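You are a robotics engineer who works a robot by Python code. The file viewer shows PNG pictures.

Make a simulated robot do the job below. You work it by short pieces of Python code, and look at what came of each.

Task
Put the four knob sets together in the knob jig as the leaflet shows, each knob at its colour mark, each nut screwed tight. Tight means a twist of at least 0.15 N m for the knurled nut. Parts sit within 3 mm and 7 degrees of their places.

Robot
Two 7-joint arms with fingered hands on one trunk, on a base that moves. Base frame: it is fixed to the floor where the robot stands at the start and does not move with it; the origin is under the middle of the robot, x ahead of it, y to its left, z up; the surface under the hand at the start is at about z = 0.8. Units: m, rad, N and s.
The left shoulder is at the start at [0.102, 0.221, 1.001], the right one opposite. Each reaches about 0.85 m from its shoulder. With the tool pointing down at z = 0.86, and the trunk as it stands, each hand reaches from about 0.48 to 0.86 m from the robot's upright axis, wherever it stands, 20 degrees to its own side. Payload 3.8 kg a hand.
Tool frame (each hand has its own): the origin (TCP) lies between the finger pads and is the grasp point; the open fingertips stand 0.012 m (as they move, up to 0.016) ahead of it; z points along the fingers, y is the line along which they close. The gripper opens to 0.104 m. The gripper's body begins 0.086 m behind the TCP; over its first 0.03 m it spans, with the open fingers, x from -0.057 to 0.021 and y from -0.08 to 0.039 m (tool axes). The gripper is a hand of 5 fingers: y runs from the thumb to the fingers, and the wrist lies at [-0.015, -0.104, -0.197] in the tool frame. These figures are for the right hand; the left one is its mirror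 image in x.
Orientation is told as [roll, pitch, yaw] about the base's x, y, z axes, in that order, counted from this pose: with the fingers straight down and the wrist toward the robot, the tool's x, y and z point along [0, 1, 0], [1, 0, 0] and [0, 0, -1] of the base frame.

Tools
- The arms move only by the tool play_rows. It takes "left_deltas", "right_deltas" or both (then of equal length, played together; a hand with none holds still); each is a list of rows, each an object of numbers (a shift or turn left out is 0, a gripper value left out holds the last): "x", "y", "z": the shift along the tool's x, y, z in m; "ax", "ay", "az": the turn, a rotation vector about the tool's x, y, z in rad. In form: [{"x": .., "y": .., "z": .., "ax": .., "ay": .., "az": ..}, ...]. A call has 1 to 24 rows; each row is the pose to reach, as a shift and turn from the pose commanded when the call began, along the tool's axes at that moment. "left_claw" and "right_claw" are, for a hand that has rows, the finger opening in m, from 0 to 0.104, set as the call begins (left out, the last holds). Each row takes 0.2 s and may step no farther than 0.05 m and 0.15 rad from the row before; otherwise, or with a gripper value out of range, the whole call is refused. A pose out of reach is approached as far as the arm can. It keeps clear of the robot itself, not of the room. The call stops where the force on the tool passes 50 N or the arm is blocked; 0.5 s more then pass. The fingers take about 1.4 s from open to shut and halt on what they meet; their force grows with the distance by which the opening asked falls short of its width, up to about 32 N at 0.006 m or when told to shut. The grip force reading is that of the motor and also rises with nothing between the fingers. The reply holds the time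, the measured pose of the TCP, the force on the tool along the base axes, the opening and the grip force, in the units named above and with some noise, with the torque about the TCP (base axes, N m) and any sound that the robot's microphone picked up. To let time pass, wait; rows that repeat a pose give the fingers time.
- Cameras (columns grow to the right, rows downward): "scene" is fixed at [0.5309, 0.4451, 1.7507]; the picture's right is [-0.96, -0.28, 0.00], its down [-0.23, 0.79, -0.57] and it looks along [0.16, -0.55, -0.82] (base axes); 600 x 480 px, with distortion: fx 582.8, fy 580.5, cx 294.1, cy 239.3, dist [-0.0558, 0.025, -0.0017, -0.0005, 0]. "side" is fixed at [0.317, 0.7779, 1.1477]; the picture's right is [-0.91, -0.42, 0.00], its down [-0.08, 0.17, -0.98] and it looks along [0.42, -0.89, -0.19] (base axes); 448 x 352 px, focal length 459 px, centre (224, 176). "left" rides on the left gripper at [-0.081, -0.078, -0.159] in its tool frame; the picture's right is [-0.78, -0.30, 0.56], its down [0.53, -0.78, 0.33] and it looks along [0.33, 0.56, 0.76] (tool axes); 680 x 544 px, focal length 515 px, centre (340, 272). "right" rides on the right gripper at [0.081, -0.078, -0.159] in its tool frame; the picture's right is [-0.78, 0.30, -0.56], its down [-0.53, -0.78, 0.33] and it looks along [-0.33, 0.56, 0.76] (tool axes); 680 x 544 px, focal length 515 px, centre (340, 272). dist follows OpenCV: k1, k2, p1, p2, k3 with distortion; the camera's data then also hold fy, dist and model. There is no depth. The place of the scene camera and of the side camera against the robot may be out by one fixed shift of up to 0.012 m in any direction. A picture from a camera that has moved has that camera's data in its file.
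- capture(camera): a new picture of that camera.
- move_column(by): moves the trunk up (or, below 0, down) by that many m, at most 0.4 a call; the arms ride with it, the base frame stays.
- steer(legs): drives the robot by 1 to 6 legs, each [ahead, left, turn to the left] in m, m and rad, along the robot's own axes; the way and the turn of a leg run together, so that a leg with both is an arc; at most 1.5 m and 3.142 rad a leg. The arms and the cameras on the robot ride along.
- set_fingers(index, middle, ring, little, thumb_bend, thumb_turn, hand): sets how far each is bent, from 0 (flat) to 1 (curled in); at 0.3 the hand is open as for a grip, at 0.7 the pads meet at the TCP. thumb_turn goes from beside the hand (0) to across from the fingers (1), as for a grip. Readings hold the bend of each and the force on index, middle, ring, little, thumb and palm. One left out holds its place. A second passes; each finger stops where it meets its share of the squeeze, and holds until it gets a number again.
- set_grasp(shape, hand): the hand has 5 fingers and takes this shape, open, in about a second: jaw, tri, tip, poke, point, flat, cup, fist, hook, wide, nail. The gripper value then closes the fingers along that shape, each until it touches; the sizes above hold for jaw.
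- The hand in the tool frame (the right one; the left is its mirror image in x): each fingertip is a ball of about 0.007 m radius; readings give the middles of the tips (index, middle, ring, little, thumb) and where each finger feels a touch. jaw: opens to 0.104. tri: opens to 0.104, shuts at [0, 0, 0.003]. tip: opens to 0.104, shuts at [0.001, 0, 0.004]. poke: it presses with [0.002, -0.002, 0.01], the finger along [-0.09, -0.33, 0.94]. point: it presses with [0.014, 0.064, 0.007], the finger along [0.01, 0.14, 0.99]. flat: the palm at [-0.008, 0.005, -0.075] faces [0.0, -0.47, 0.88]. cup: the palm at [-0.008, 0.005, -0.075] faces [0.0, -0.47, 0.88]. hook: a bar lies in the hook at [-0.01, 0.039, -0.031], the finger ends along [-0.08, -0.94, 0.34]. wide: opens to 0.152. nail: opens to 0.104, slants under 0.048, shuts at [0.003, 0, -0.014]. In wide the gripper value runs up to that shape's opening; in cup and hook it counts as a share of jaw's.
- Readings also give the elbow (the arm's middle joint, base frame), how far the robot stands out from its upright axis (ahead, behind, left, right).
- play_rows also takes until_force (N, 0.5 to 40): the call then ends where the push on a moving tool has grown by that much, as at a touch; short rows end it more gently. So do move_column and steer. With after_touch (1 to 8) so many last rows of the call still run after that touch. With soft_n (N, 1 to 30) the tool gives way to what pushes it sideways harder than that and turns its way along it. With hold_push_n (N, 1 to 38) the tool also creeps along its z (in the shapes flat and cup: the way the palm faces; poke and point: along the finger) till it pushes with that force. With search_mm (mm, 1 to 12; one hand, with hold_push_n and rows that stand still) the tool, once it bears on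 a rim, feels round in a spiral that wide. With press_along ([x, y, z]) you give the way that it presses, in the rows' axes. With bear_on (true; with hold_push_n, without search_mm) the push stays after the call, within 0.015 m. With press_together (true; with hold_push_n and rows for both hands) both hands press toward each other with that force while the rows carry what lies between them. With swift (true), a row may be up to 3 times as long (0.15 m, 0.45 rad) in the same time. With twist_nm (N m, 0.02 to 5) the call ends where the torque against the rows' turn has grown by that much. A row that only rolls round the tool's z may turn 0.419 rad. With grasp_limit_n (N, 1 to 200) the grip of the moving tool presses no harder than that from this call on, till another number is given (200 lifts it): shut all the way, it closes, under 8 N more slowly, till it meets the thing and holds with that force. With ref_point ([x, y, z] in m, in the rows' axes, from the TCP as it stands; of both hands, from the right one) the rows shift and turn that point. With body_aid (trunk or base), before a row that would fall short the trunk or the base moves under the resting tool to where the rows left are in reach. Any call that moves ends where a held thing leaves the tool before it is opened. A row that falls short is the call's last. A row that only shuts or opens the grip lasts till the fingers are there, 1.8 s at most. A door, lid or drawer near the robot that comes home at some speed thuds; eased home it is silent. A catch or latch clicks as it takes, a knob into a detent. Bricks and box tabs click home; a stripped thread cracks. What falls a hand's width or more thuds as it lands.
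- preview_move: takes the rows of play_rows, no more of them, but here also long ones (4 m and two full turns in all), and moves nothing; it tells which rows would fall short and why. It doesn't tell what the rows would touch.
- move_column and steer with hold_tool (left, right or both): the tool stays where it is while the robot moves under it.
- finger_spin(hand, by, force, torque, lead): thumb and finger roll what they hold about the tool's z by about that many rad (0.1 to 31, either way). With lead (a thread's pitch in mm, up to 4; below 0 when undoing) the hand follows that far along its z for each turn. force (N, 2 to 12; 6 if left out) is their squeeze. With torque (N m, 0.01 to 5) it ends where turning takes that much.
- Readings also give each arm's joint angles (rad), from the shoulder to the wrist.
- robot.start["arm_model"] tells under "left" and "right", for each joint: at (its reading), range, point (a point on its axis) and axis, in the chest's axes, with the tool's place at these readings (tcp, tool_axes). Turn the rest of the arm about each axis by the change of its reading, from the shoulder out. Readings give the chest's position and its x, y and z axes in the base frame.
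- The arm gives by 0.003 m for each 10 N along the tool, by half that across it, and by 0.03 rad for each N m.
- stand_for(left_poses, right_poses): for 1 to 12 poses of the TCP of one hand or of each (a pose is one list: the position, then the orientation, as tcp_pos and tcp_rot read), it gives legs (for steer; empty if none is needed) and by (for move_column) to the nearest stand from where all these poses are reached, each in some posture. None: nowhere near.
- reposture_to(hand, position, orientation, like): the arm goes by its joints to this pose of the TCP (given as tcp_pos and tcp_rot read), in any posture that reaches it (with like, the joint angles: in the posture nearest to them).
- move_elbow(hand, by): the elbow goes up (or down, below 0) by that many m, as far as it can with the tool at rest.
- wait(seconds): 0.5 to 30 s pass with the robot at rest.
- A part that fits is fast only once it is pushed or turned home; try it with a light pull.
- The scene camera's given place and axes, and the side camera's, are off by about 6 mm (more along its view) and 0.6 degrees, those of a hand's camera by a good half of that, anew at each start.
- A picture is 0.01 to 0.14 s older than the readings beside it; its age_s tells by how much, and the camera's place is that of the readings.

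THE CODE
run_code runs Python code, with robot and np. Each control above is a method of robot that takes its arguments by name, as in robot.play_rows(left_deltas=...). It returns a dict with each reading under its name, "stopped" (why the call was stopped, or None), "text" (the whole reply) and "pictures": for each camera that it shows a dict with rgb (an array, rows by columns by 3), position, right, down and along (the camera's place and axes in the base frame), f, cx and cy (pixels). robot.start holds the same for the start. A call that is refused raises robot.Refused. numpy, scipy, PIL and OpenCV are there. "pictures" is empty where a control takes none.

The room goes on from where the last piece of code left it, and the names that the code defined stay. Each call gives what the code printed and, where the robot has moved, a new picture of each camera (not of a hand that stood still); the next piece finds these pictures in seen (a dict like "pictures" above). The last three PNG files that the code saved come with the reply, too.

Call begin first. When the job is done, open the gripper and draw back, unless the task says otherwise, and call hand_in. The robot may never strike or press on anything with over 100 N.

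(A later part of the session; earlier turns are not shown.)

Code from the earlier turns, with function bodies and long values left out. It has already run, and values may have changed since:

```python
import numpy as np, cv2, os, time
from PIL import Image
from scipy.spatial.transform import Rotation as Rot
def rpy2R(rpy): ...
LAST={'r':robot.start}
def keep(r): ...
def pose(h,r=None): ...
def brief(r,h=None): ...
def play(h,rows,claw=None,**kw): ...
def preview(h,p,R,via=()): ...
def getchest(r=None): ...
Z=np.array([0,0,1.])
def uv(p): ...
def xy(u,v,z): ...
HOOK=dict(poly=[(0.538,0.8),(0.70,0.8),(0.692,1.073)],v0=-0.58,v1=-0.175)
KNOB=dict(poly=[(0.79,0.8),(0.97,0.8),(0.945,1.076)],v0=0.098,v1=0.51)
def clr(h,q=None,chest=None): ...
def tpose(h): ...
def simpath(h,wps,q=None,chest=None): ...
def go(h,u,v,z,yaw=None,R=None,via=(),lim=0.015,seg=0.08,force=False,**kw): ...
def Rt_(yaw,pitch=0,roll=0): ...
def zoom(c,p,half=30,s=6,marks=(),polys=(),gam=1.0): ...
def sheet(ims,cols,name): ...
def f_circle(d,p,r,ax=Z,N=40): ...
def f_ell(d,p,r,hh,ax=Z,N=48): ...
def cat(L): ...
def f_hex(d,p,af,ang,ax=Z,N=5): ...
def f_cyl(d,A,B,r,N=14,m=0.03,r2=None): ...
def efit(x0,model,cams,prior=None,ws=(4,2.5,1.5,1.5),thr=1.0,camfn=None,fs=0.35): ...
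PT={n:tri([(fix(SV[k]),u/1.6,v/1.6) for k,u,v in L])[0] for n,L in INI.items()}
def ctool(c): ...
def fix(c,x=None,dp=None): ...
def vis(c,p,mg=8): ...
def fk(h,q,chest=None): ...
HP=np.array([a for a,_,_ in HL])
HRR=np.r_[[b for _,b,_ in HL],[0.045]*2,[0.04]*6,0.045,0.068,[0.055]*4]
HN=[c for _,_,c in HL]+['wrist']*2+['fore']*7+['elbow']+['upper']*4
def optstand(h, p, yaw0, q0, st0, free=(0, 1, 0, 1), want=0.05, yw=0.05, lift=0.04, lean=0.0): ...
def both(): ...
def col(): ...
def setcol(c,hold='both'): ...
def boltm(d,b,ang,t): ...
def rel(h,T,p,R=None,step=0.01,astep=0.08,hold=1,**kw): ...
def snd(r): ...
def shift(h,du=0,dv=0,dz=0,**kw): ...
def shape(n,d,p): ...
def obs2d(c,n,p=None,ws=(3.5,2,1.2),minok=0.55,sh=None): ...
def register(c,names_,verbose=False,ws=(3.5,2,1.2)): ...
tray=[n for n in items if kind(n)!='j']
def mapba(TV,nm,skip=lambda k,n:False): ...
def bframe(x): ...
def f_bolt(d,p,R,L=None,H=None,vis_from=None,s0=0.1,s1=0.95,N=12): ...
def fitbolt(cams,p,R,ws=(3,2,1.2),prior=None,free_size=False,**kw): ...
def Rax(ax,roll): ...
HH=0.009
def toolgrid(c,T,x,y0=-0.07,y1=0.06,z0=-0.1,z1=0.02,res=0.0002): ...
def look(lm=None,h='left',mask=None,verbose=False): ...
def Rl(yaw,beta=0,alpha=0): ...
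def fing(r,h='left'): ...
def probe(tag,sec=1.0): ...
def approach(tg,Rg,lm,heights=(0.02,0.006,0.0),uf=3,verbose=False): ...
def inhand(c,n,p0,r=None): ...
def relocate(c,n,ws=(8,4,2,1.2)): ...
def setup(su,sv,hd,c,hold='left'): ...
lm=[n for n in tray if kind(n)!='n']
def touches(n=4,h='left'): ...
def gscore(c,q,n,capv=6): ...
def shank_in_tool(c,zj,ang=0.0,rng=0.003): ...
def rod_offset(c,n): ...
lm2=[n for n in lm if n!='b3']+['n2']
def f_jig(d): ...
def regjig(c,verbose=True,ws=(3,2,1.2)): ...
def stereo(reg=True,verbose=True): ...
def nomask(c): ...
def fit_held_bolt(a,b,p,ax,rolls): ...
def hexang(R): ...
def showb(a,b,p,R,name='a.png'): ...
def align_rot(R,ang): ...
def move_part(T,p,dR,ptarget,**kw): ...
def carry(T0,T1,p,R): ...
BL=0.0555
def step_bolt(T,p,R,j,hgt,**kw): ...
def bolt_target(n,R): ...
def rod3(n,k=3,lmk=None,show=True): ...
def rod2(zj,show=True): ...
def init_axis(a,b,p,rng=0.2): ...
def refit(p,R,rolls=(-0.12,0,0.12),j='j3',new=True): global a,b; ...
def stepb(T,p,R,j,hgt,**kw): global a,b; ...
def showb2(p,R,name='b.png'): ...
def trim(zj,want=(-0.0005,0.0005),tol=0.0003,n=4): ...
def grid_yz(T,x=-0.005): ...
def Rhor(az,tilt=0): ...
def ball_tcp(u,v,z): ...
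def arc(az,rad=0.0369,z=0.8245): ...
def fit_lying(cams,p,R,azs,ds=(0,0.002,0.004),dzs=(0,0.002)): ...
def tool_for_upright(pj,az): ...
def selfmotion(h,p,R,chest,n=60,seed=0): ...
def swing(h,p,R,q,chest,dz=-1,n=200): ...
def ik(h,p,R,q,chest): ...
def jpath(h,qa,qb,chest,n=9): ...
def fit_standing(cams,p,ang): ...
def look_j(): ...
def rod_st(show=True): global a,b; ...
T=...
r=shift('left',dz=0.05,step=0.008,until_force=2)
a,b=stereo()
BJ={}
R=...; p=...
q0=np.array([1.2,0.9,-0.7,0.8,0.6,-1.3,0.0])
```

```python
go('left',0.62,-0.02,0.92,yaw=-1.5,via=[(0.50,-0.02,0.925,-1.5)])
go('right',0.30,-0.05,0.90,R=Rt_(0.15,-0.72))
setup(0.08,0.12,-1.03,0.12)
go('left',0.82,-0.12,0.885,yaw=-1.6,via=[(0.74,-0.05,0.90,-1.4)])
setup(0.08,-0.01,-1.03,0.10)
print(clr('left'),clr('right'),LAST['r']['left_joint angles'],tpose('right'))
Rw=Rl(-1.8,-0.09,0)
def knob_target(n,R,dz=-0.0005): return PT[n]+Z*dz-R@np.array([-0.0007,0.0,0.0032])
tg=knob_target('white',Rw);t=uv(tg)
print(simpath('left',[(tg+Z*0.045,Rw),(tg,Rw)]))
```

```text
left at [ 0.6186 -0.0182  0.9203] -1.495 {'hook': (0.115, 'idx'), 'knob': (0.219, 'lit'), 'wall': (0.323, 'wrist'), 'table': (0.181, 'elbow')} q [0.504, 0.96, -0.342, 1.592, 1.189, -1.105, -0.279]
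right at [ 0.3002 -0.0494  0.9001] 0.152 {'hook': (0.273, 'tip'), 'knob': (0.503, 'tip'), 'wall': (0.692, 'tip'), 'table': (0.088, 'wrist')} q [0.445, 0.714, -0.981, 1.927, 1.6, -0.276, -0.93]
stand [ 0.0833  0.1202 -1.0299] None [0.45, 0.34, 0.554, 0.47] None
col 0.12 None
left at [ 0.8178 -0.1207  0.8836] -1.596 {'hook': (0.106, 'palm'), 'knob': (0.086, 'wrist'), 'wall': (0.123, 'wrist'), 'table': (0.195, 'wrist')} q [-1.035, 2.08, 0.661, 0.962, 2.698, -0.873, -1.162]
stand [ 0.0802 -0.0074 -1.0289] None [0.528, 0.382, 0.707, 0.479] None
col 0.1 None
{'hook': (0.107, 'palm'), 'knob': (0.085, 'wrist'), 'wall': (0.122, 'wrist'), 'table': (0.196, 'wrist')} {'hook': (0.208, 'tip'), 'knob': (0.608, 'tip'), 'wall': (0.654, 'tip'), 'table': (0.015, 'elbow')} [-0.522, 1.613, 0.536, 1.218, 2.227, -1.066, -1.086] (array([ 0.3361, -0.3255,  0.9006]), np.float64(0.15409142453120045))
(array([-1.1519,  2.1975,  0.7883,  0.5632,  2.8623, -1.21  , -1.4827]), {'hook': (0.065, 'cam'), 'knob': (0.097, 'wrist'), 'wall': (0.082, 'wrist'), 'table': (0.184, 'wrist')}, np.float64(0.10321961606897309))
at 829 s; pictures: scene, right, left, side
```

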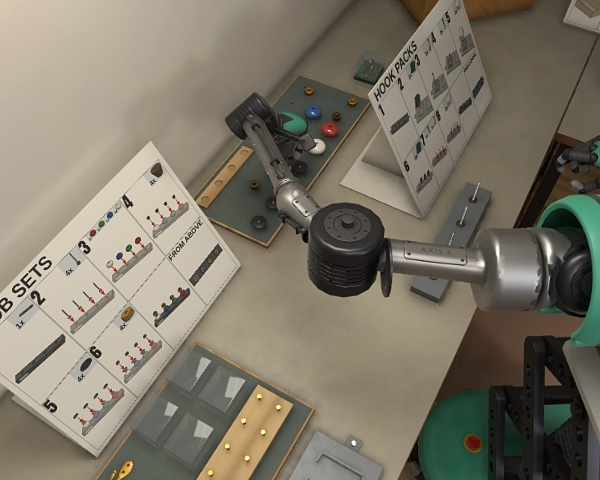

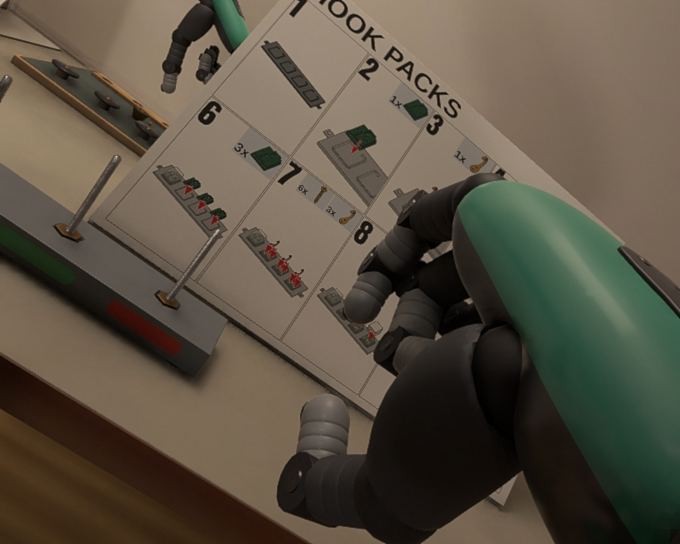

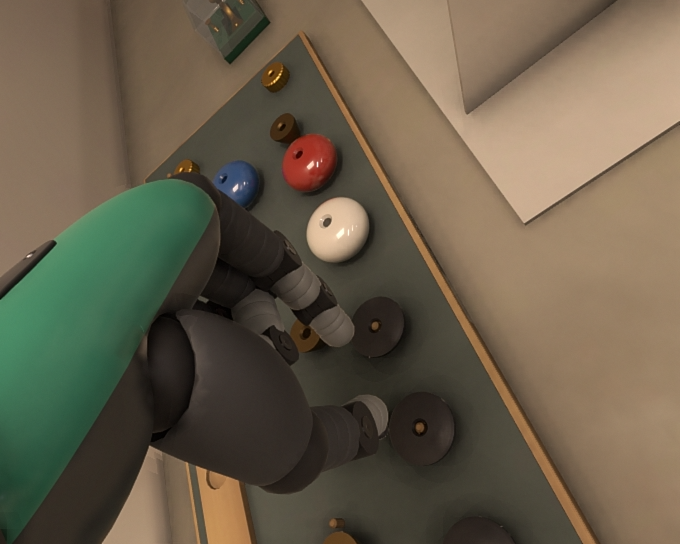

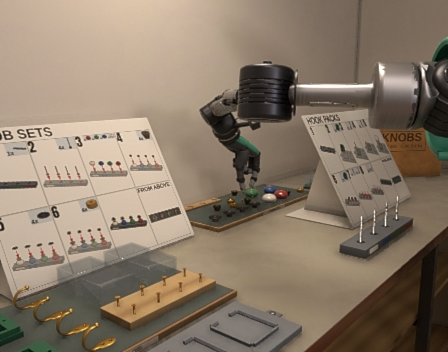

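```python
def R2rpy(R):
    return Rot.from_matrix(R@rpy2R([0,0,0]).T).as_euler('xyz')
def repost(h,like,p=None,R=None,lim=0.025,zmin=0.86,do=True,verbose=False):
    ch=getchest();T=pose(h);p=T[0] if p is None else p;R=T[1] if R is None else R
    qa=np.array(LAST['r'][h+'_joint angles']);qb=ik(h,p,R,like,ch);pp,RR,_,_=fk(h,qb,ch)
    worst={};zs=[];dev=0
    for s in np.linspace(0,1,15):
        q=qa+(qb-qa)*s;p_,R_,pts,_=fk(h,q,ch);zs.append(p_[2]);dev=max(dev,np.linalg.norm(p_-(T[0]+(p-T[0])*s)))
        for k,v in clr(h,q,ch).items():
            if k not in worst or v[0]<worst[k][0]:worst[k]=v
    print('  repost to',np.round(qb,2),'err',round(np.linalg.norm(pp-p),4),'zmin',round(min(zs),3),'dev',round(dev,3),worst)
    if verbose:jpath(h,qa,qb,ch)
    ok=np.linalg.norm(pp-p)<0.002 and min(zs)>zmin and min(worst['hook'][0],worst['knob'][0],worst['wall'][0])>lim
    if do and not ok: raise RuntimeError('repost not clear')
    if do:
        r=keep(robot.reposture_to(hand=h,position=[float(x) for x in p],orientation=[float(x) for x in R2rpy(R)],like=[float(x) for x in qb]));snd(r);print('  now',np.round(uv(pose(h)[0]),4),r[h+'_joint angles'],r['stopped'],'col',round(col(),3))
    return qb
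print(R2rpy(pose('left')[1]),LAST['r']['left_tcp_rot'])
qb=repost('left',[0.7,1.2,-0.35,1.2,1.6,-1.45,-1.1],do=False,verbose=True)
print(simpath('left',[(tg+Z*0.045,Rw),(tg,Rw)],q=qb))
```

```text
[ 0.    -0.004 -1.841] [0.0, -0.004, -1.841]
  repost to [ 0.3   1.43 -0.07  1.23  1.95 -1.2  -1.  ] err 0.0 zmin 0.884 dev 0.019 {'hook': (0.105, 'palm'), 'knob': (0.073, 'wrist'), 'wall': (0.12, 'wrist'), 'table': (0.183, 'elbow')}
   [ 0.818 -0.119  0.884] z [ 0. -0. -1.] elbow [0.57 0.17 1.12] {'hook': 0.107, 'knob': 0.085, 'wall': 0.122, 'table': 0.196}
   [ 0.821 -0.112  0.886] z [ 0. -0. -1.] elbow [0.57 0.18 1.12] {'hook': 0.112, 'knob': 0.08, 'wall': 0.121, 'table': 0.198}
   [ 0.822 -0.107  0.887] z [ 0.01 -0.   -1.  ] elbow [0.56 0.18 1.12] {'hook': 0.115, 'knob': 0.076, 'wall': 0.12, 'table': 0.199}
   [ 0.823 -0.104  0.887] z [ 0.01 -0.   -1.  ] elbow [0.56 0.18 1.11] {'hook': 0.117, 'knob': 0.074, 'wall': 0.12, 'table': 0.199}
   [ 0.823 -0.103  0.886] z [ 0. -0. -1.] elbow [0.56 0.18 1.1 ] {'hook': 0.118, 'knob': 0.073, 'wall': 0.12, 'table': 0.198}
   [ 0.822 -0.104  0.885] z [ 0. -0. -1.] elbow [0.56 0.18 1.1 ] {'hook': 0.117, 'knob': 0.073, 'wall': 0.12, 'table': 0.197}
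   [ 0.821 -0.108  0.884] z [ 0. -0. -1.] elbow [0.56 0.18 1.09] {'hook': 0.114, 'knob': 0.076, 'wall': 0.121, 'table': 0.194}
   [ 0.819 -0.113  0.884] z [-0. -0. -1.] elbow [0.56 0.18 1.09] {'hook': 0.11, 'knob': 0.08, 'wall': 0.121, 'table': 0.188}
   [ 0.817 -0.121  0.884] z [-0. -0. -1.] elbow [0.56 0.17 1.08] {'hook': 0.105, 'knob': 0.086, 'wall': 0.122, 'table': 0.183}
(array([ 1.2797,  0.8319, -0.511 ,  0.4289,  1.4605, -1.4862, -1.3378]), {'hook': (0.062, 'cam'), 'knob': (0.098, 'wrist'), 'wall': (0.08, 'wrist'), 'table': (0.136, 'wrist')}, np.float64(2.124311259388458e-05))
at 829 s; pictures: none, as the robot has not moved
```

```python
repost('left',[0.7,1.2,-0.35,1.2,1.6,-1.45,-1.1])
setcol(0.07)
print(simpath('left',[(tg+Z*0.045,Rw),(tg,Rw)]))
go('left',t[0],t[1],t[2]+0.045,R=Rw,claw=0.046)
lmk=['w3','w4','c2','c3','c4','n2','n3','n4','white','red','blue','green']
c=look(lmk,verbose=True);T=fix(c)['T'];print(np.round(uv(T[0]-tg)*1000,1),c['tips'][[0,4]])
Image.fromarray(zoom(c,PT['white'],110,3,gam=0.7,polys=[f_ell(fix(c),PT[n],0.0194,0.0133)[0] for n in('white','red')]+[f_circle(fix(c),PT['white']+Z*0.013,0.003)[0]])).save('a.png')
```

```text
repost to [ 0.3   1.43 -0.07  1.23  1.95 -1.2  -1.  ] err 0.0 zmin 0.884 dev 0.019 {'hook': (0.105, 'palm'), 'knob': (0.073, 'wrist'), 'wall': (0.12, 'wrist'), 'table': (0.183, 'elbow')}
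  now [ 0.8159 -0.1204  0.8836] [0.291, 1.407, -0.03, 1.223, 1.913, -1.215, -0.984] None col 0.1
col 0.07 None
(array([ 1.2157,  0.9297, -0.4521,  0.6682,  1.5001, -1.5347, -1.2063]), {'hook': (0.062, 'cam'), 'knob': (0.101, 'wrist'), 'wall': (0.078, 'wrist'), 'table': (0.112, 'elbow')}, np.float64(0.006646724709245699))
left at [ 0.8241 -0.2325  0.8746] -1.802 {'hook': (0.063, 'cam'), 'knob': (0.182, 'wrist'), 'wall': (0.082, 'wrist'), 'table': (0.184, 'wrist')} q [-0.995, 2.126, 0.691, 0.717, 2.793, -1.26, -1.36]
reg ['n4'] [-0.  -0.1  0.2 -0.1  0.   0. ] [0.]
[ 1.4  0.7 45.3] [[ 0.0005  0.0305  0.0036]
 [ 0.0002 -0.0301  0.0035]]
at 835 s; pictures: scene, left, side, a.png
```

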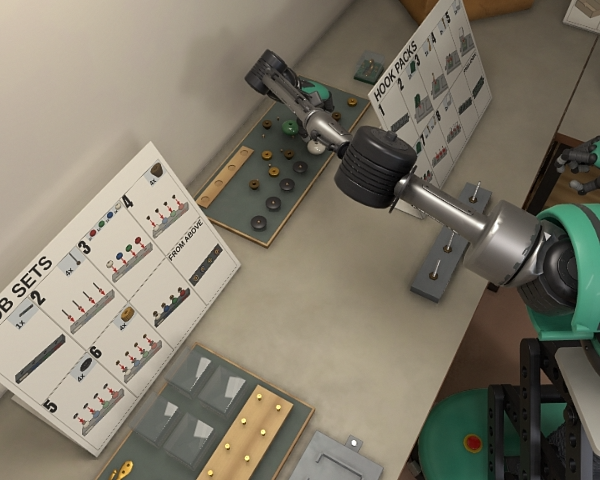

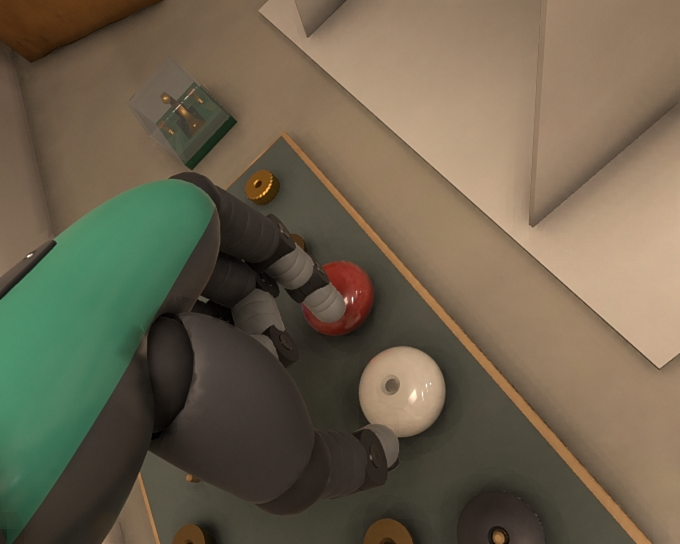

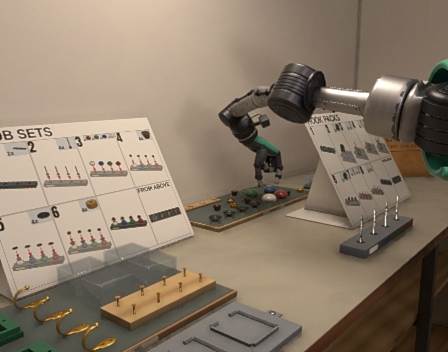

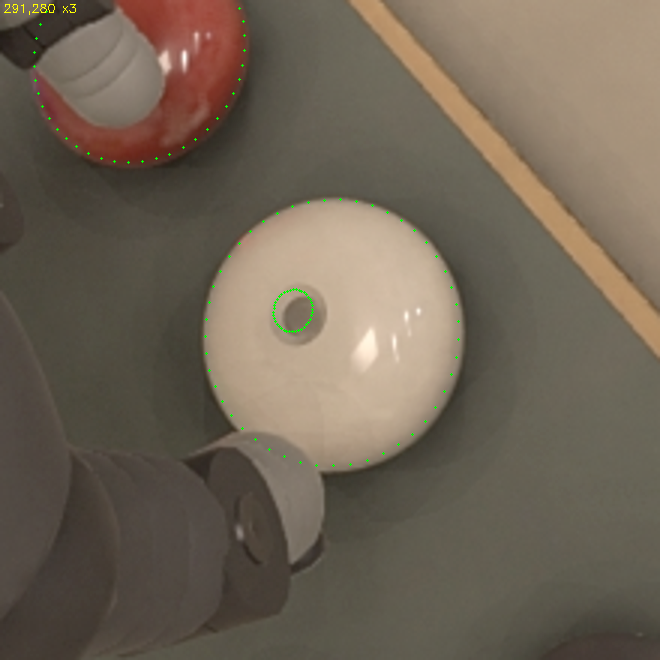

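```python
cA=c
print(preview('left',tg,Rw))
r=rel('left',T,tg+Z*0.024,Rw,step=0.005,until_force=2);cB=look(lmk,verbose=True);print(LAST['r']['left_joint angles'],clr('left'))
def f_knob(d,p,ax,r=0.02,hh=0.013,ht=0.012,rc=0.0043,hole=True):
    L=[f_ell(d,p,r,hh,ax)]
    if hole:L.append(f_circle(d,p+ax*ht,rc,ax,N=24))
    return cat(L)
x,info,sd=efit(np.r_[PT['white'],0.02,0.013,0.012,0.0043],lambda x,d,k:f_knob(d,x[:3],Z,*x[3:]),[nomask(cA),nomask(cB)],prior=lambda x:np.r_[(x[2]-0.8124-x[5])*1000,(x[4]-0.013)*100],ws=(3,2,1.2))
print(uv(x[:3]),x[3:],info,sd)
sheet([zoom(c,x[:3],80,4,gam=0.7,polys=[f_knob(fix(c),x[:3],Z,*x[3:])[0]]) for c in (cA,cB)],2,'a.png')
```

```text
every row is in reach
left fingertips at the last pose, as now bent (base frame): [[0.727, -0.452, 0.824], [0.754, -0.428, 0.874], [0.771, -0.433, 0.88], [0.781, -0.437, 0.886], [0.755, -0.399, 0.825]]
reg ['n4'] [ 0.2  0.4 -0.5  0.3 -0.1  0. ] [0.1]
[-1.065, 2.128, 0.717, 0.705, 2.829, -1.229, -1.396] {'hook': (0.062, 'cam'), 'knob': (0.178, 'wrist'), 'wall': (0.084, 'wrist'), 'table': (0.161, 'wrist')}
[ 0.8222 -0.2315  0.8246] [0.0198 0.0145 0.012  0.0044] [(69, 72, 0.24), (68, 72, 0.25)] [0.     0.0002 0.0003 0.0001 0.0003 0.0001 0.    ]
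at 837 s; pictures: scene, left, side, a.png
```

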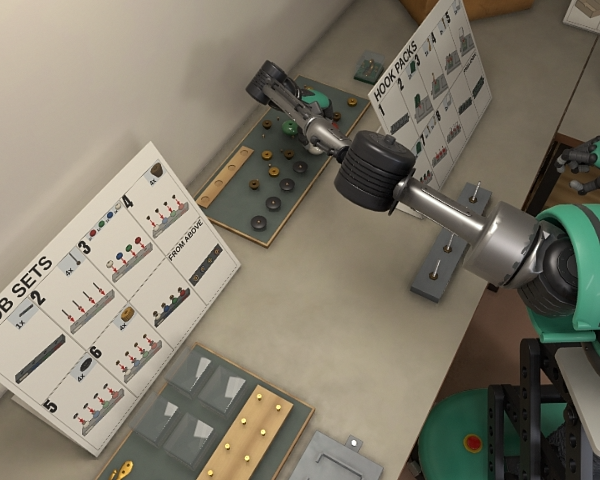

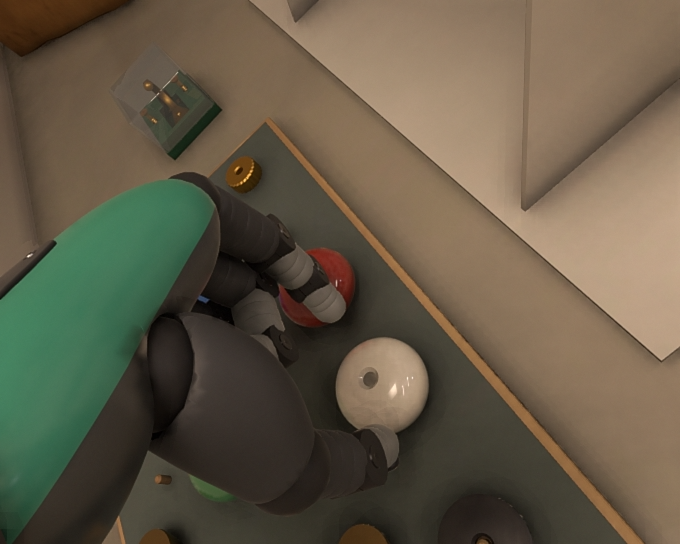

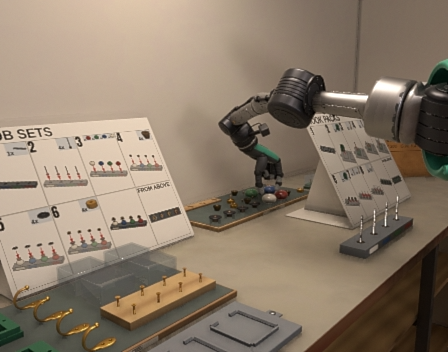

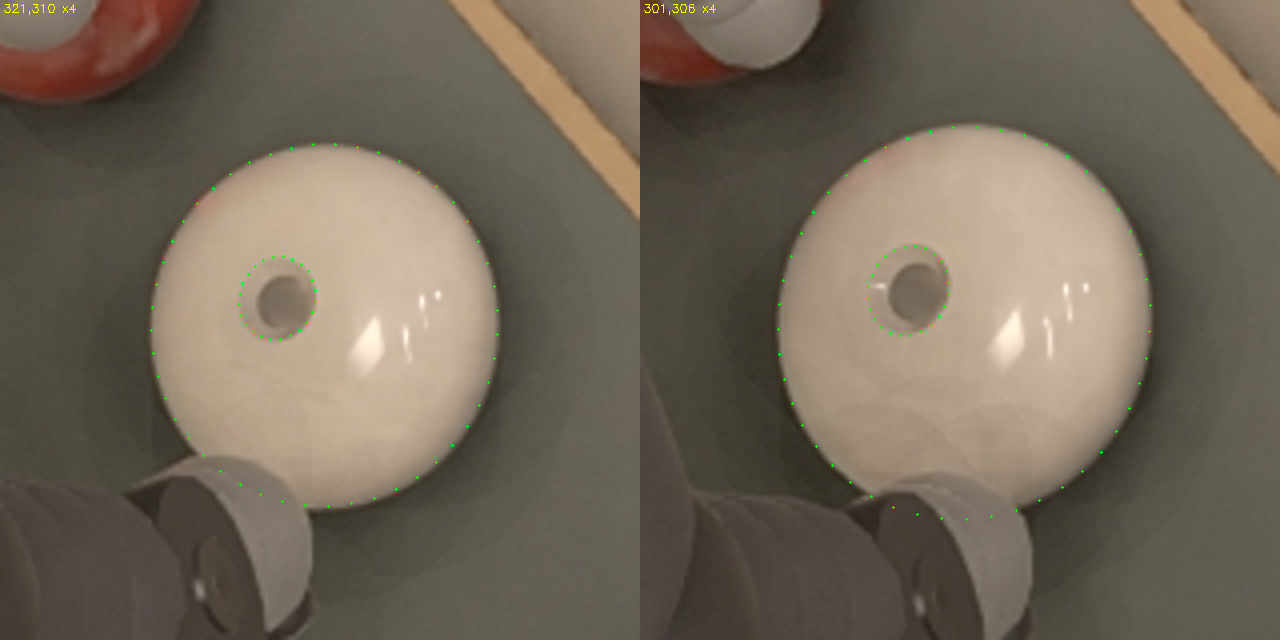

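```python
KN=('white','red','blue','green');_shape0=shape
def shape(n,d,p):
    if n in KN: return f_ell(d,p,0.0198,0.0145)
    return _shape0(n,d,p)
PT['white']=x[:3].copy()
for n in KN:PT[n][2]=0.8245
def loc_knob(c,n):
    """knob centre on its known height, from one picture"""
    x,info,sd=efit(np.zeros(2),lambda x,d,k:f_knob(d,PT[n]+np.r_[x,0],Z,0.0198,0.0145,0.012,0.0044),[nomask(c)],ws=(5,3,1.5,1.0))
    return PT[n]+np.r_[x,0],info
def knob_in_tool(c,n):
    T=fix(c)['T'];p,info=loc_knob(c,n);k=T[1].T@(p-T[0]);print('  knob in tool',np.round(k*1000,1),info,'tcp z',round(c['tp'][2],4));return k,p
def go_knob(n,Rk,hts=(0.008,0.0),tol=0.0008):
    c=look(lmk);k,p=knob_in_tool(c,n)
    for hgt in list(hts)+[0,0]:
        T=fix(c)['T'];tg=p-Z*0.0003-Rk@np.array([-0.0005,0.0,0.0032])
        if hgt==0 and np.abs(T[0]-tg).max()<tol:break
        r=rel('left',T,tg+Z*hgt,Rk,step=0.004,until_force=2);c=look(lmk);k,p=knob_in_tool(c,n)
        if r['stopped']:return False,c,p
    return True,c,p
ok,c,p=go_knob('white',Rw)
z=[zoom(c,p,80,4,gam=0.7,polys=[f_knob(fix(c),p,Z,0.0198,0.0145,0.012,0.0044)[0]])]
if ok:
    r=play('left',[{}]*5,claw=0.0,grasp_limit_n=5);brief(r,'left');touches(3)
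    c=look(lmk);k,p=knob_in_tool(c,'white');z.append(zoom(c,p,80,4,gam=0.7,polys=[f_knob(fix(c),p,Z,0.0198,0.0145,0.012,0.0044)[0]]))
sheet(z,2,'a.png')
```

```text
knob in tool [ 1.1 -0.9 27.3] [(67, 72, 0.19)] tcp z 0.8508
  knob in tool [-0.   0.6 10.7] [(69, 72, 0.17)] tcp z 0.8346
  knob in tool [ 0.6 -0.8  4.1] [(67, 72, 0.34)] tcp z 0.8283
  knob in tool [-0.4  0.5  2.4] [(69, 72, 0.46)] tcp z 0.8266
left t 843.7 p [0.7413, -0.4248, 0.8266] rot [-0.093, -0.008, -2.054] F [0.2, -0.4, 0.6] M [0.01, 0.01, -0.02] w 0.0322 gf 4.4 stop None
  touch [[1.1, 20.2, 3.9], [-1.1, -17.7, 2.9]] ff 4.9 5.0 w 0.0328 tips [[0.4, 25.3, 3.7], [0.1, -22.8, 3.4]] F [0.06 0.17 0.11] z 0.8265
  knob in tool [-0.5  1.8  2.3] [(62, 72, 0.39)] tcp z 0.8265
at 846 s; pictures: scene, left, side, a.png
```

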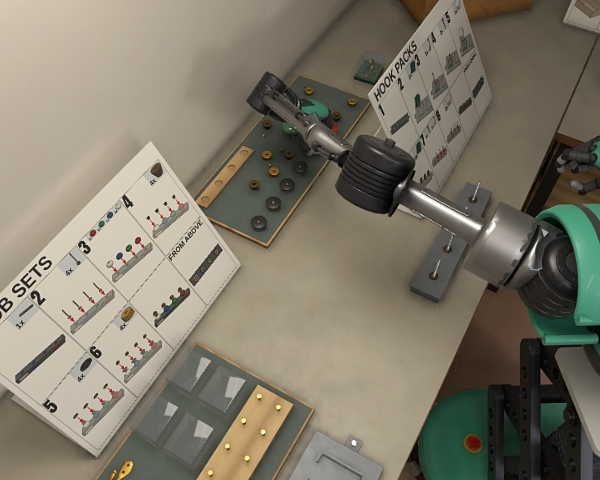

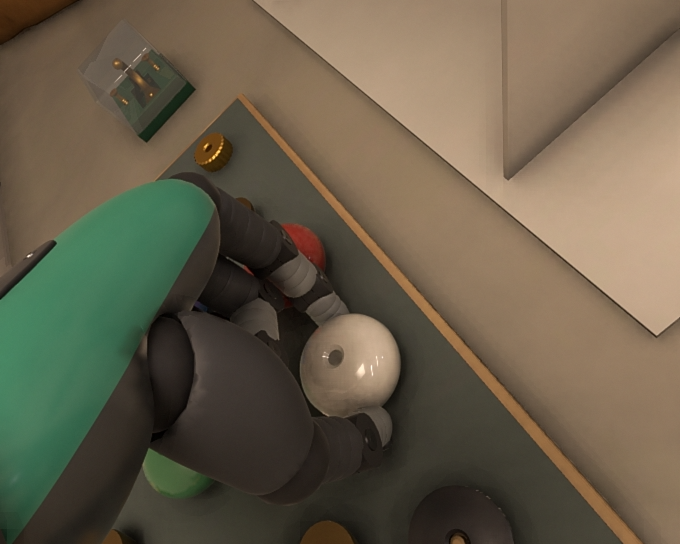

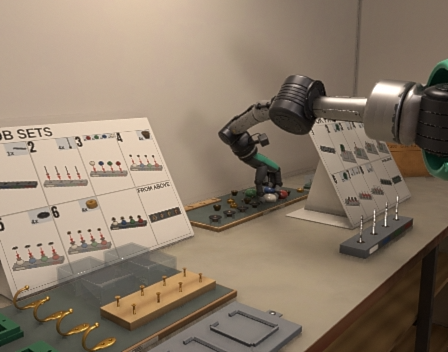

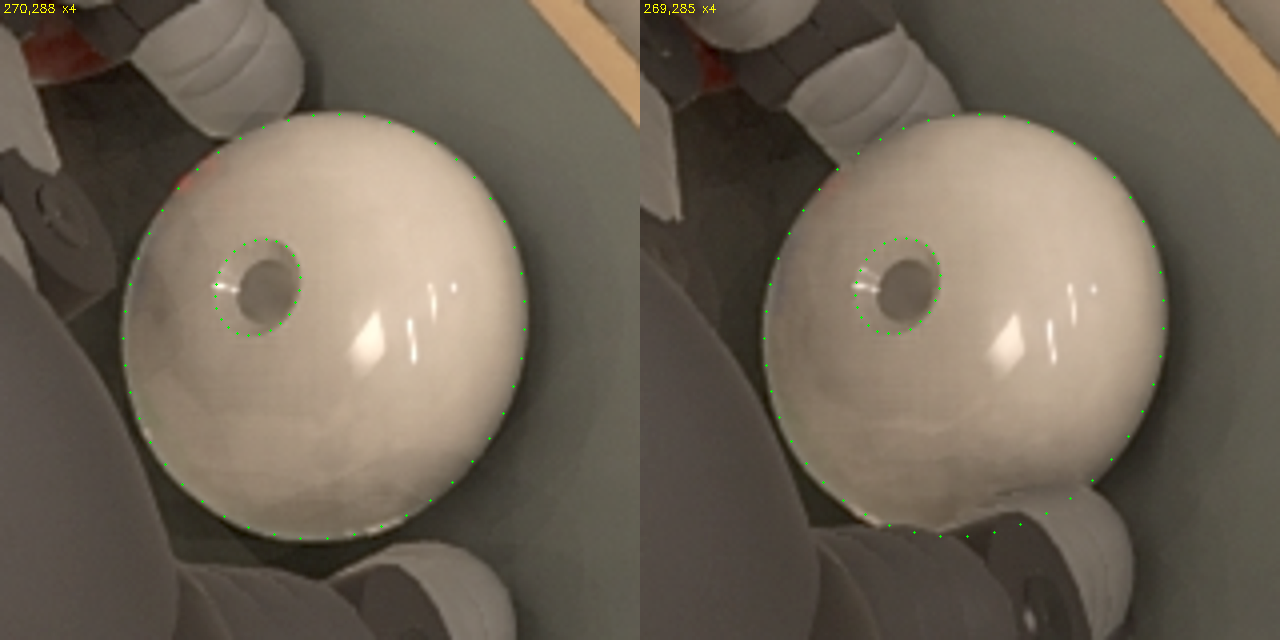

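```python
kT=k.copy();axT=fix(c)['T'][1].T@Z
r=shift('left',dz=0.05,step=0.006);touches(1)
for L in (tray,lm,lm2,lmk):
    if 'white' in L:L.remove('white')
go('left',0.76,-0.07,0.89,R=Rl(-1.5,-0.09),via=[(0.82,-0.13,0.885,Rl(-1.7,-0.09))])
setup(0.08,0.12,-1.03,0.18)
Rjk=Rl(-1.5,-0.09)
go('left',0.476,-0.047,0.912,R=Rjk,via=[(0.60,-0.03,0.905,Rjk),(0.53,-0.04,0.912,Rjk)])
touches(1)
go('right',0.355,-0.135,0.905,R=Rt_(0.15,-0.8))
```

```text
touch [[1.9, 20.0, 3.4], [-0.2, -17.3, 3.0]] ff 5.0 4.9 w 0.0332 tips [[0.4, 25.3, 3.7], [1.4, -24.9, 2.5]] F [-0.01  0.29 -0.35] z 0.877
left at [ 0.7589 -0.0674  0.8874] -1.501 {'hook': (0.091, 'idx'), 'knob': (0.09, 'wrist'), 'wall': (0.167, 'wrist'), 'table': (0.099, 'elbow')} q [-0.377, 1.161, 0.948, 1.569, 1.731, -1.461, -0.738]
stand [ 0.0779  0.1184 -1.0339] None [0.564, 0.335, 0.622, 0.473] None
col 0.18 None
left at [ 0.4752 -0.0475  0.9122] -1.503 {'hook': (0.131, 'lit'), 'knob': (0.333, 'lit'), 'wall': (0.446, 'wrist'), 'table': (0.215, 'elbow')} q [-0.677, 1.152, 0.487, 2.412, 1.136, -0.939, 0.147]
  touch [[0.7, 19.8, 4.1], [-1.5, -17.7, 2.0]] ff 4.7 4.7 w 0.0312 tips [[0.1, 24.5, 4.1], [0.1, -24.5, 3.1]] F [-0.22  0.15 -0.69] z 0.9124
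right at [ 0.355  -0.136   0.9063] 0.148 {'hook': (0.203, 'tip'), 'knob': (0.488, 'tip'), 'wall': (0.638, 'tip'), 'table': (0.073, 'elbow')} q [0.346, 0.63, -0.976, 2.053, 1.133, -0.236, -0.567]
at 864 s; pictures: scene, right, left, side
```

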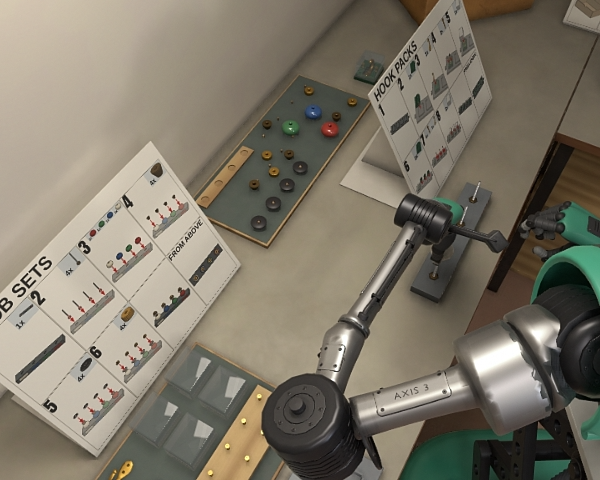

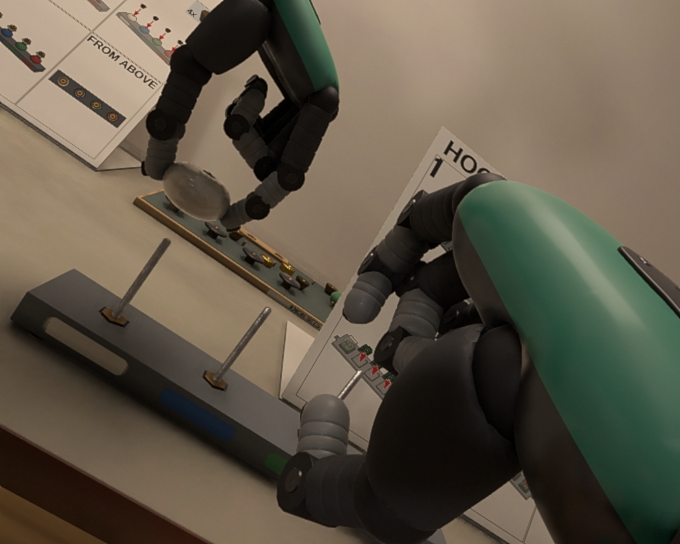

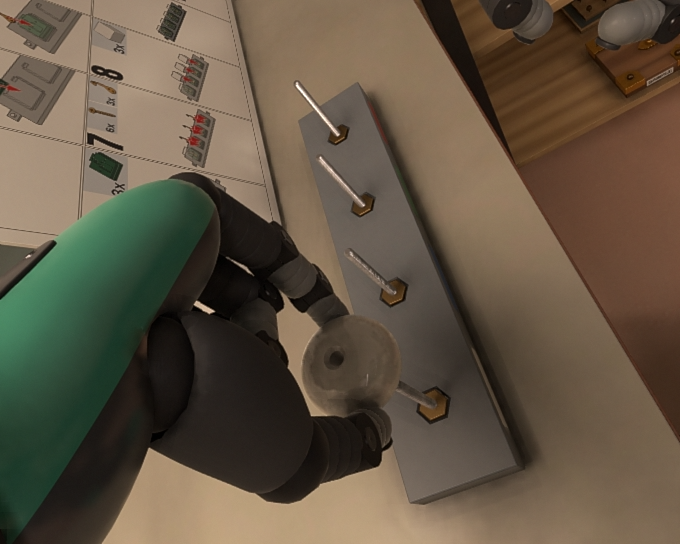

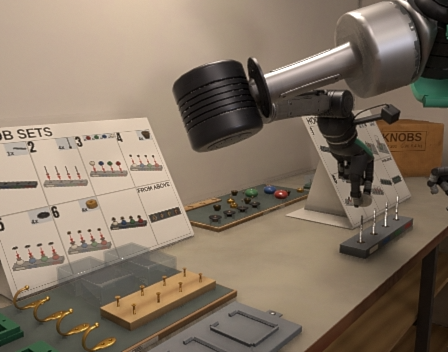

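```python
def tilt(ax,a,b):
    v=ax+xy(a,b,0)*30;return v/np.linalg.norm(v)
def fit_knob(a,b,p,ax,ws=(5,3,1.5,1.0)):
    cs=[nomask(a),nomask(b)]
    def m(x,d,k):
        return f_knob(d,p+x[:3],tilt(ax,x[3],x[4]),0.0198,0.0145 if k==0 else 0.0128+x[5],0.012,0.0044,hole=(k==0))
    x,info,sd=efit(np.zeros(6),m,cs,ws=ws,prior=lambda x:x*np.array([20,20,20,50,50,300]))
    return p+x[:3],tilt(ax,x[3],x[4]),info,[m(x,fix(c),k)[0] for k,c in enumerate(cs)]
def fit_rod(cams,j,s0=0.05,s1=0.95,head=True,p0=None):
    p0=PT[j]+Z*0.0008 if p0 is None else p0;cs=[nomask(c) for c in cams]
    def m(x,d,k):
        p=p0+np.r_[x[:2],0];ax=tilt(Z,x[2],x[3]);L=[f_cyl(d,p+ax*BL*s0,p+ax*BL*s1,0.0025,N=20)]
        if head:L.append(f_hex(d,p,0.014,-0.004+x[4]*30,N=3))
        return cat(L)
    x,info,sd=efit(np.zeros(5),m,cs,ws=(2.5,1.5,1.0),prior=lambda x:x*np.array([300,300,600,600,100]))
    p=p0+np.r_[x[:2],0];ax=tilt(Z,x[2],x[3]);return p,ax,info,[m(x,fix(c),k)[0] for k,c in enumerate(cs)]
a,b=stereo();T=fix(a)['T']
pk,ak,info,Qk=fit_knob(a,b,T[0]+T[1]@kT,T[1]@axT);print('knob',uv(pk),uv(ak),info,T[1].T@(pk-T[0]))
pj,aj,info,Qj=fit_rod((a,b),'j1');print('rod',uv(pj),uv(aj),info)
def showk(pc,Qs,name='a.png',half=(80,80)):sheet([zoom(c,pc,half[k],4,gam=0.6,polys=[Q[k] for Q in Qs]) for k,c in enumerate((a,b))],2,name)
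showk(pk-Z*0.02,(Qk,Qj))
```

```text
reg left [-0.6 -0.2 -0.3 -0.6  0.2 -0.8] [(163, 172, 0.28)]
  reg right [ 1.   0.6 -0.5  0.3 -0.5 -0.2] [(87, 172, 0.17)]
knob [ 0.4756 -0.0481  0.9092] [ 0.0215 -0.0208  0.9996] [(65, 72, 0.25), (41, 48, 0.3)] [-0.0005  0.0015  0.0031]
rod [ 0.4744 -0.0497  0.8214] [-0.0004  0.0038  1.    ] [(51, 58, 0.16), (54, 58, 0.35)]
at 864 s; pictures: scene, side, a.png
```

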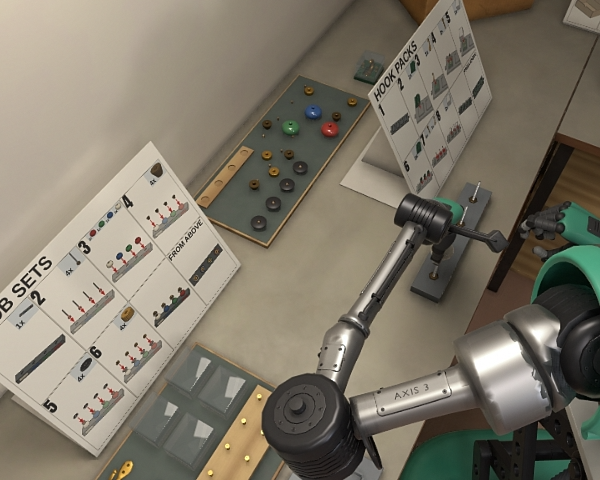

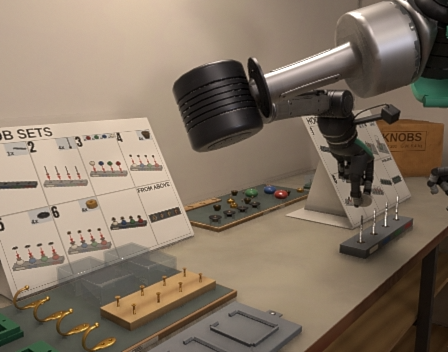

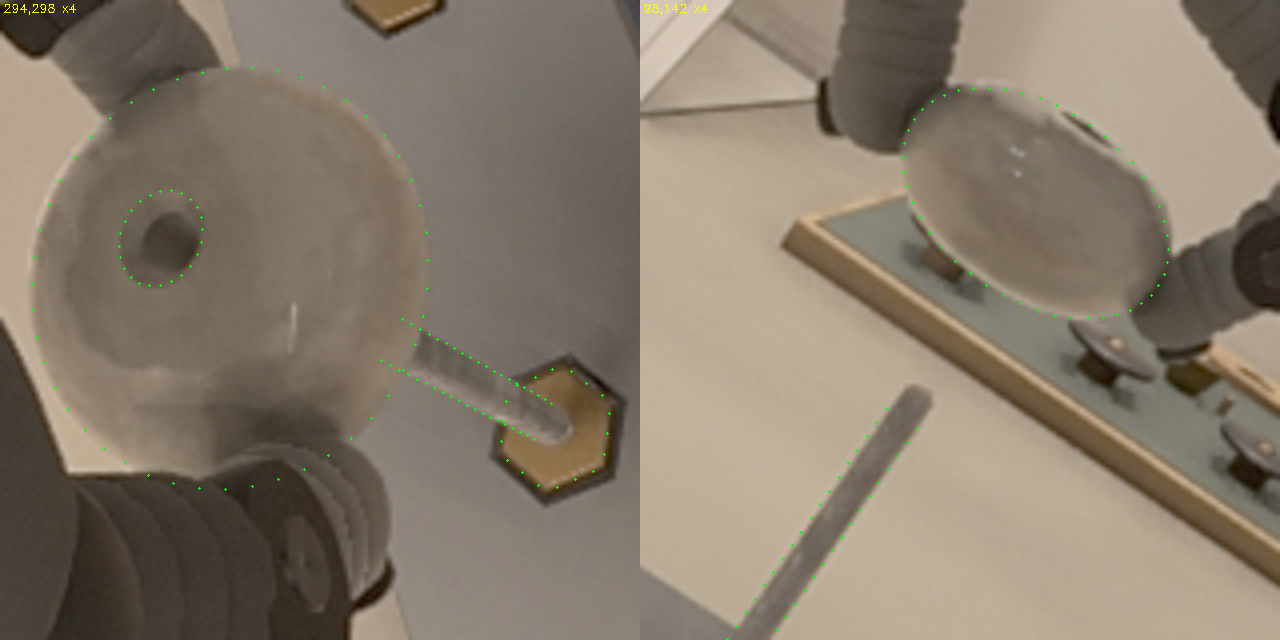

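```python
def rot_to_Z(ax,gain=1.0):
    v=np.cross(ax,Z);n=np.linalg.norm(v);return cv2.Rodrigues(v/max(n,1e-9)*np.arcsin(n)*gain)[0]
def step_knob(T,pk,ak,tgt,gain=1.0,step=0.003,**kw):
    global a,b,Qk
    r=move_part(T,pk,rot_to_Z(ak,gain),tgt,step=step,astep=0.05,**kw)
    a,b=stereo(verbose=False);T1=fix(a)['T'];M=T1[1]@T[1].T
    pk,ak,info,Qk=fit_knob(a,b,T1[0]+M@(pk-T[0]),M@ak,ws=(3,1.5,1.0))
    print('  F',r['left_force'],'knob-target',np.round(uv(pk-tgt)*1000,1),'z',round(pk[2],4),'axis',np.round(uv(ak)[:2],3),info,'in tool',np.round(T1[1].T@(pk-T1[0])*1000,1))
    return T1,pk,ak,r
def onaxis(z):return np.r_[pj[:2],z]
ZT=0.8214+BL
for i in range(3):
    T,pk,ak,r=step_knob(T,pk,ak,onaxis(ZT+0.012+0.003),gain=0.8 if i==0 else 0.5,until_force=1.5)
    if np.linalg.norm((pk-ak*0.012-pj)[:2])<0.0008:break
T,pk,ak,r=step_knob(T,pk,ak,onaxis(ZT+0.012-0.009),gain=0,step=0.001,until_force=1.5)
showk(pk-Z*0.015,(Qk,Qj))
```

```text
F [0.0, 0.2, 0.0] knob-target [-0.1 -0.1 -0.7] z 0.8912 axis [-0.002 -0.001] [(60, 72, 0.22), (45, 48, 0.3)] in tool [-0.7  1.2  2.7]
  F [-0.1, -0.4, 0.0] knob-target [-0.7  0.7  0.1] z 0.88 axis [0.002 0.006] [(60, 72, 0.23), (45, 48, 0.27)] in tool [-0.7  1.4  2.9]
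at 870 s; pictures: scene, left, side, a.png
```

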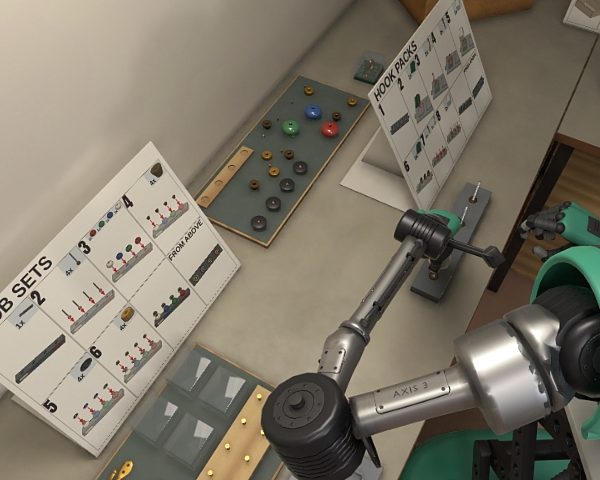

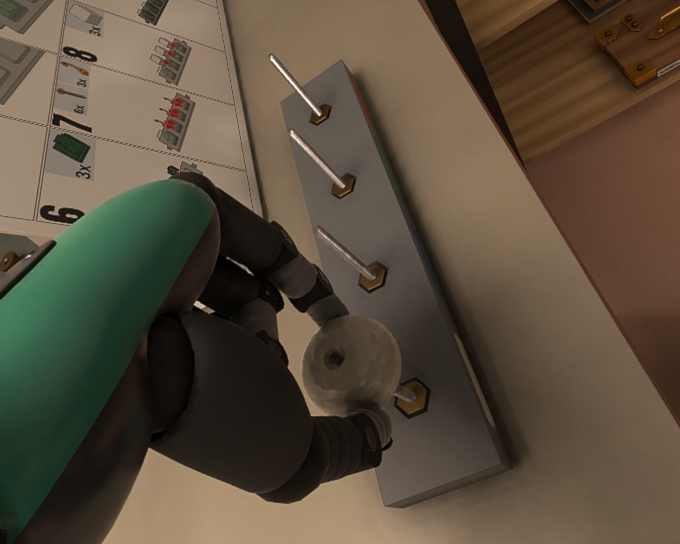

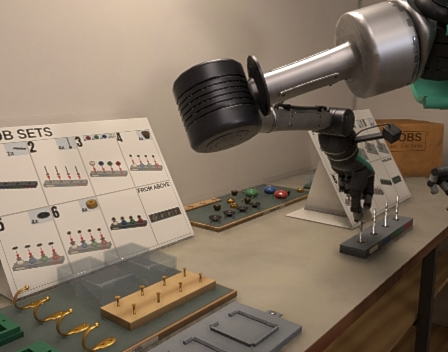

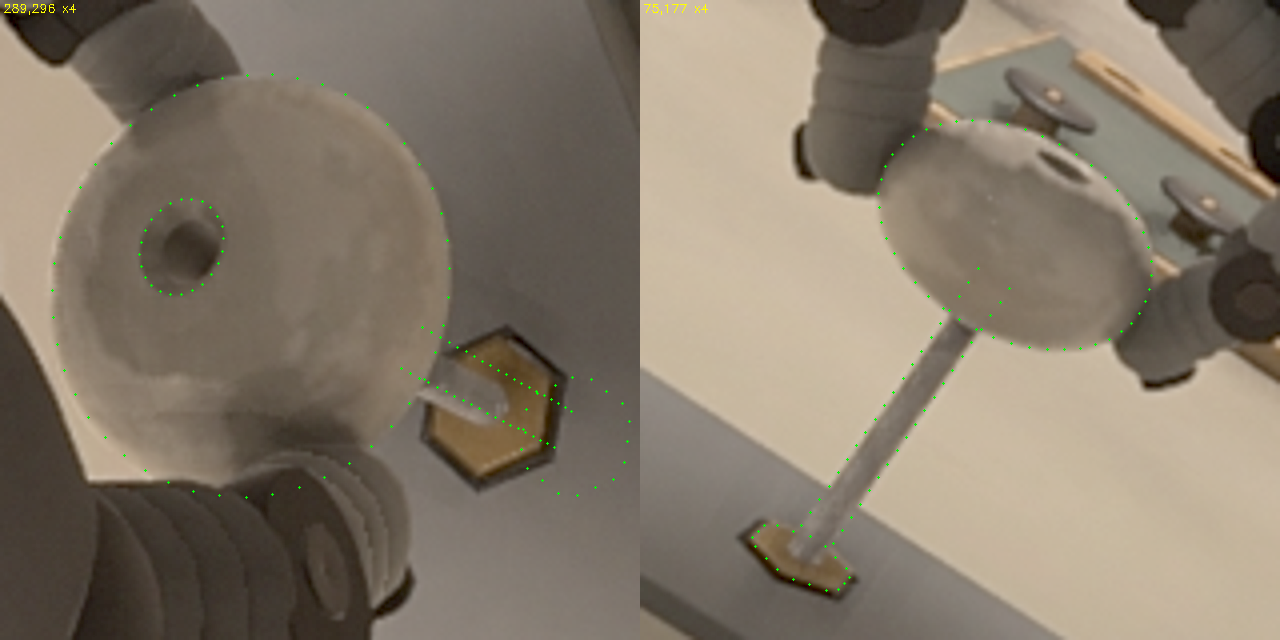

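```python
for zz in (0.866,0.851,0.838):
    T,pk,ak,r=step_knob(T,pk,ak,onaxis(zz),gain=0,step=0.002,until_force=2)
    if r['stopped']:break
else:
    T,pk,ak,r=step_knob(T,pk,ak,onaxis(0.8325),gain=0,step=0.001,until_force=1.5)
touches(2)
showk(pk,(Qk,))
```

```text
F [-0.2, -0.5, 0.1] knob-target [ 0.3 -0.4  0.3] z 0.8663 axis [-0.002  0.011] [(63, 72, 0.24), (46, 48, 0.19)] in tool [-0.9  1.2  2.5]
  F [-0.2, 0.6, -0.4] knob-target [-0.1 -0.5 -1.3] z 0.8497 axis [0.007 0.002] [(59, 72, 0.28), (44, 48, 0.28)] in tool [-0.9  1.2  2.7]
  F [0.0, -0.2, -1.1] knob-target [-0.2  0.5  1.1] z 0.8391 axis [0.012 0.002] [(56, 72, 0.27), (40, 48, 0.35)] in tool [-1.   1.1  2.4]
STOP stopped in row 8 (left hand): the force on the tool changed by as much as was asked; the commanded pose now lies on the row's line, as far along as the tool got
  F [0.2, -0.3, 0.9] knob-target [ 0.8 -0.1  1.1] z 0.8336 axis [ 0.043 -0.001] [(59, 72, 0.23), (46, 48, 0.29)] in tool [-0.9  1.3  2.5]
  touch [[1.2, 20.3, 3.8], [-1.2, -18.3, 3.0]] ff 4.7 4.6 w 0.0323 tips [[0.1, 24.5, 4.1], [0.1, -24.5, 3.1]] F [-0.26  0.16  1.16] z 0.8371
at 881 s; pictures: scene, left, side, a.png
```

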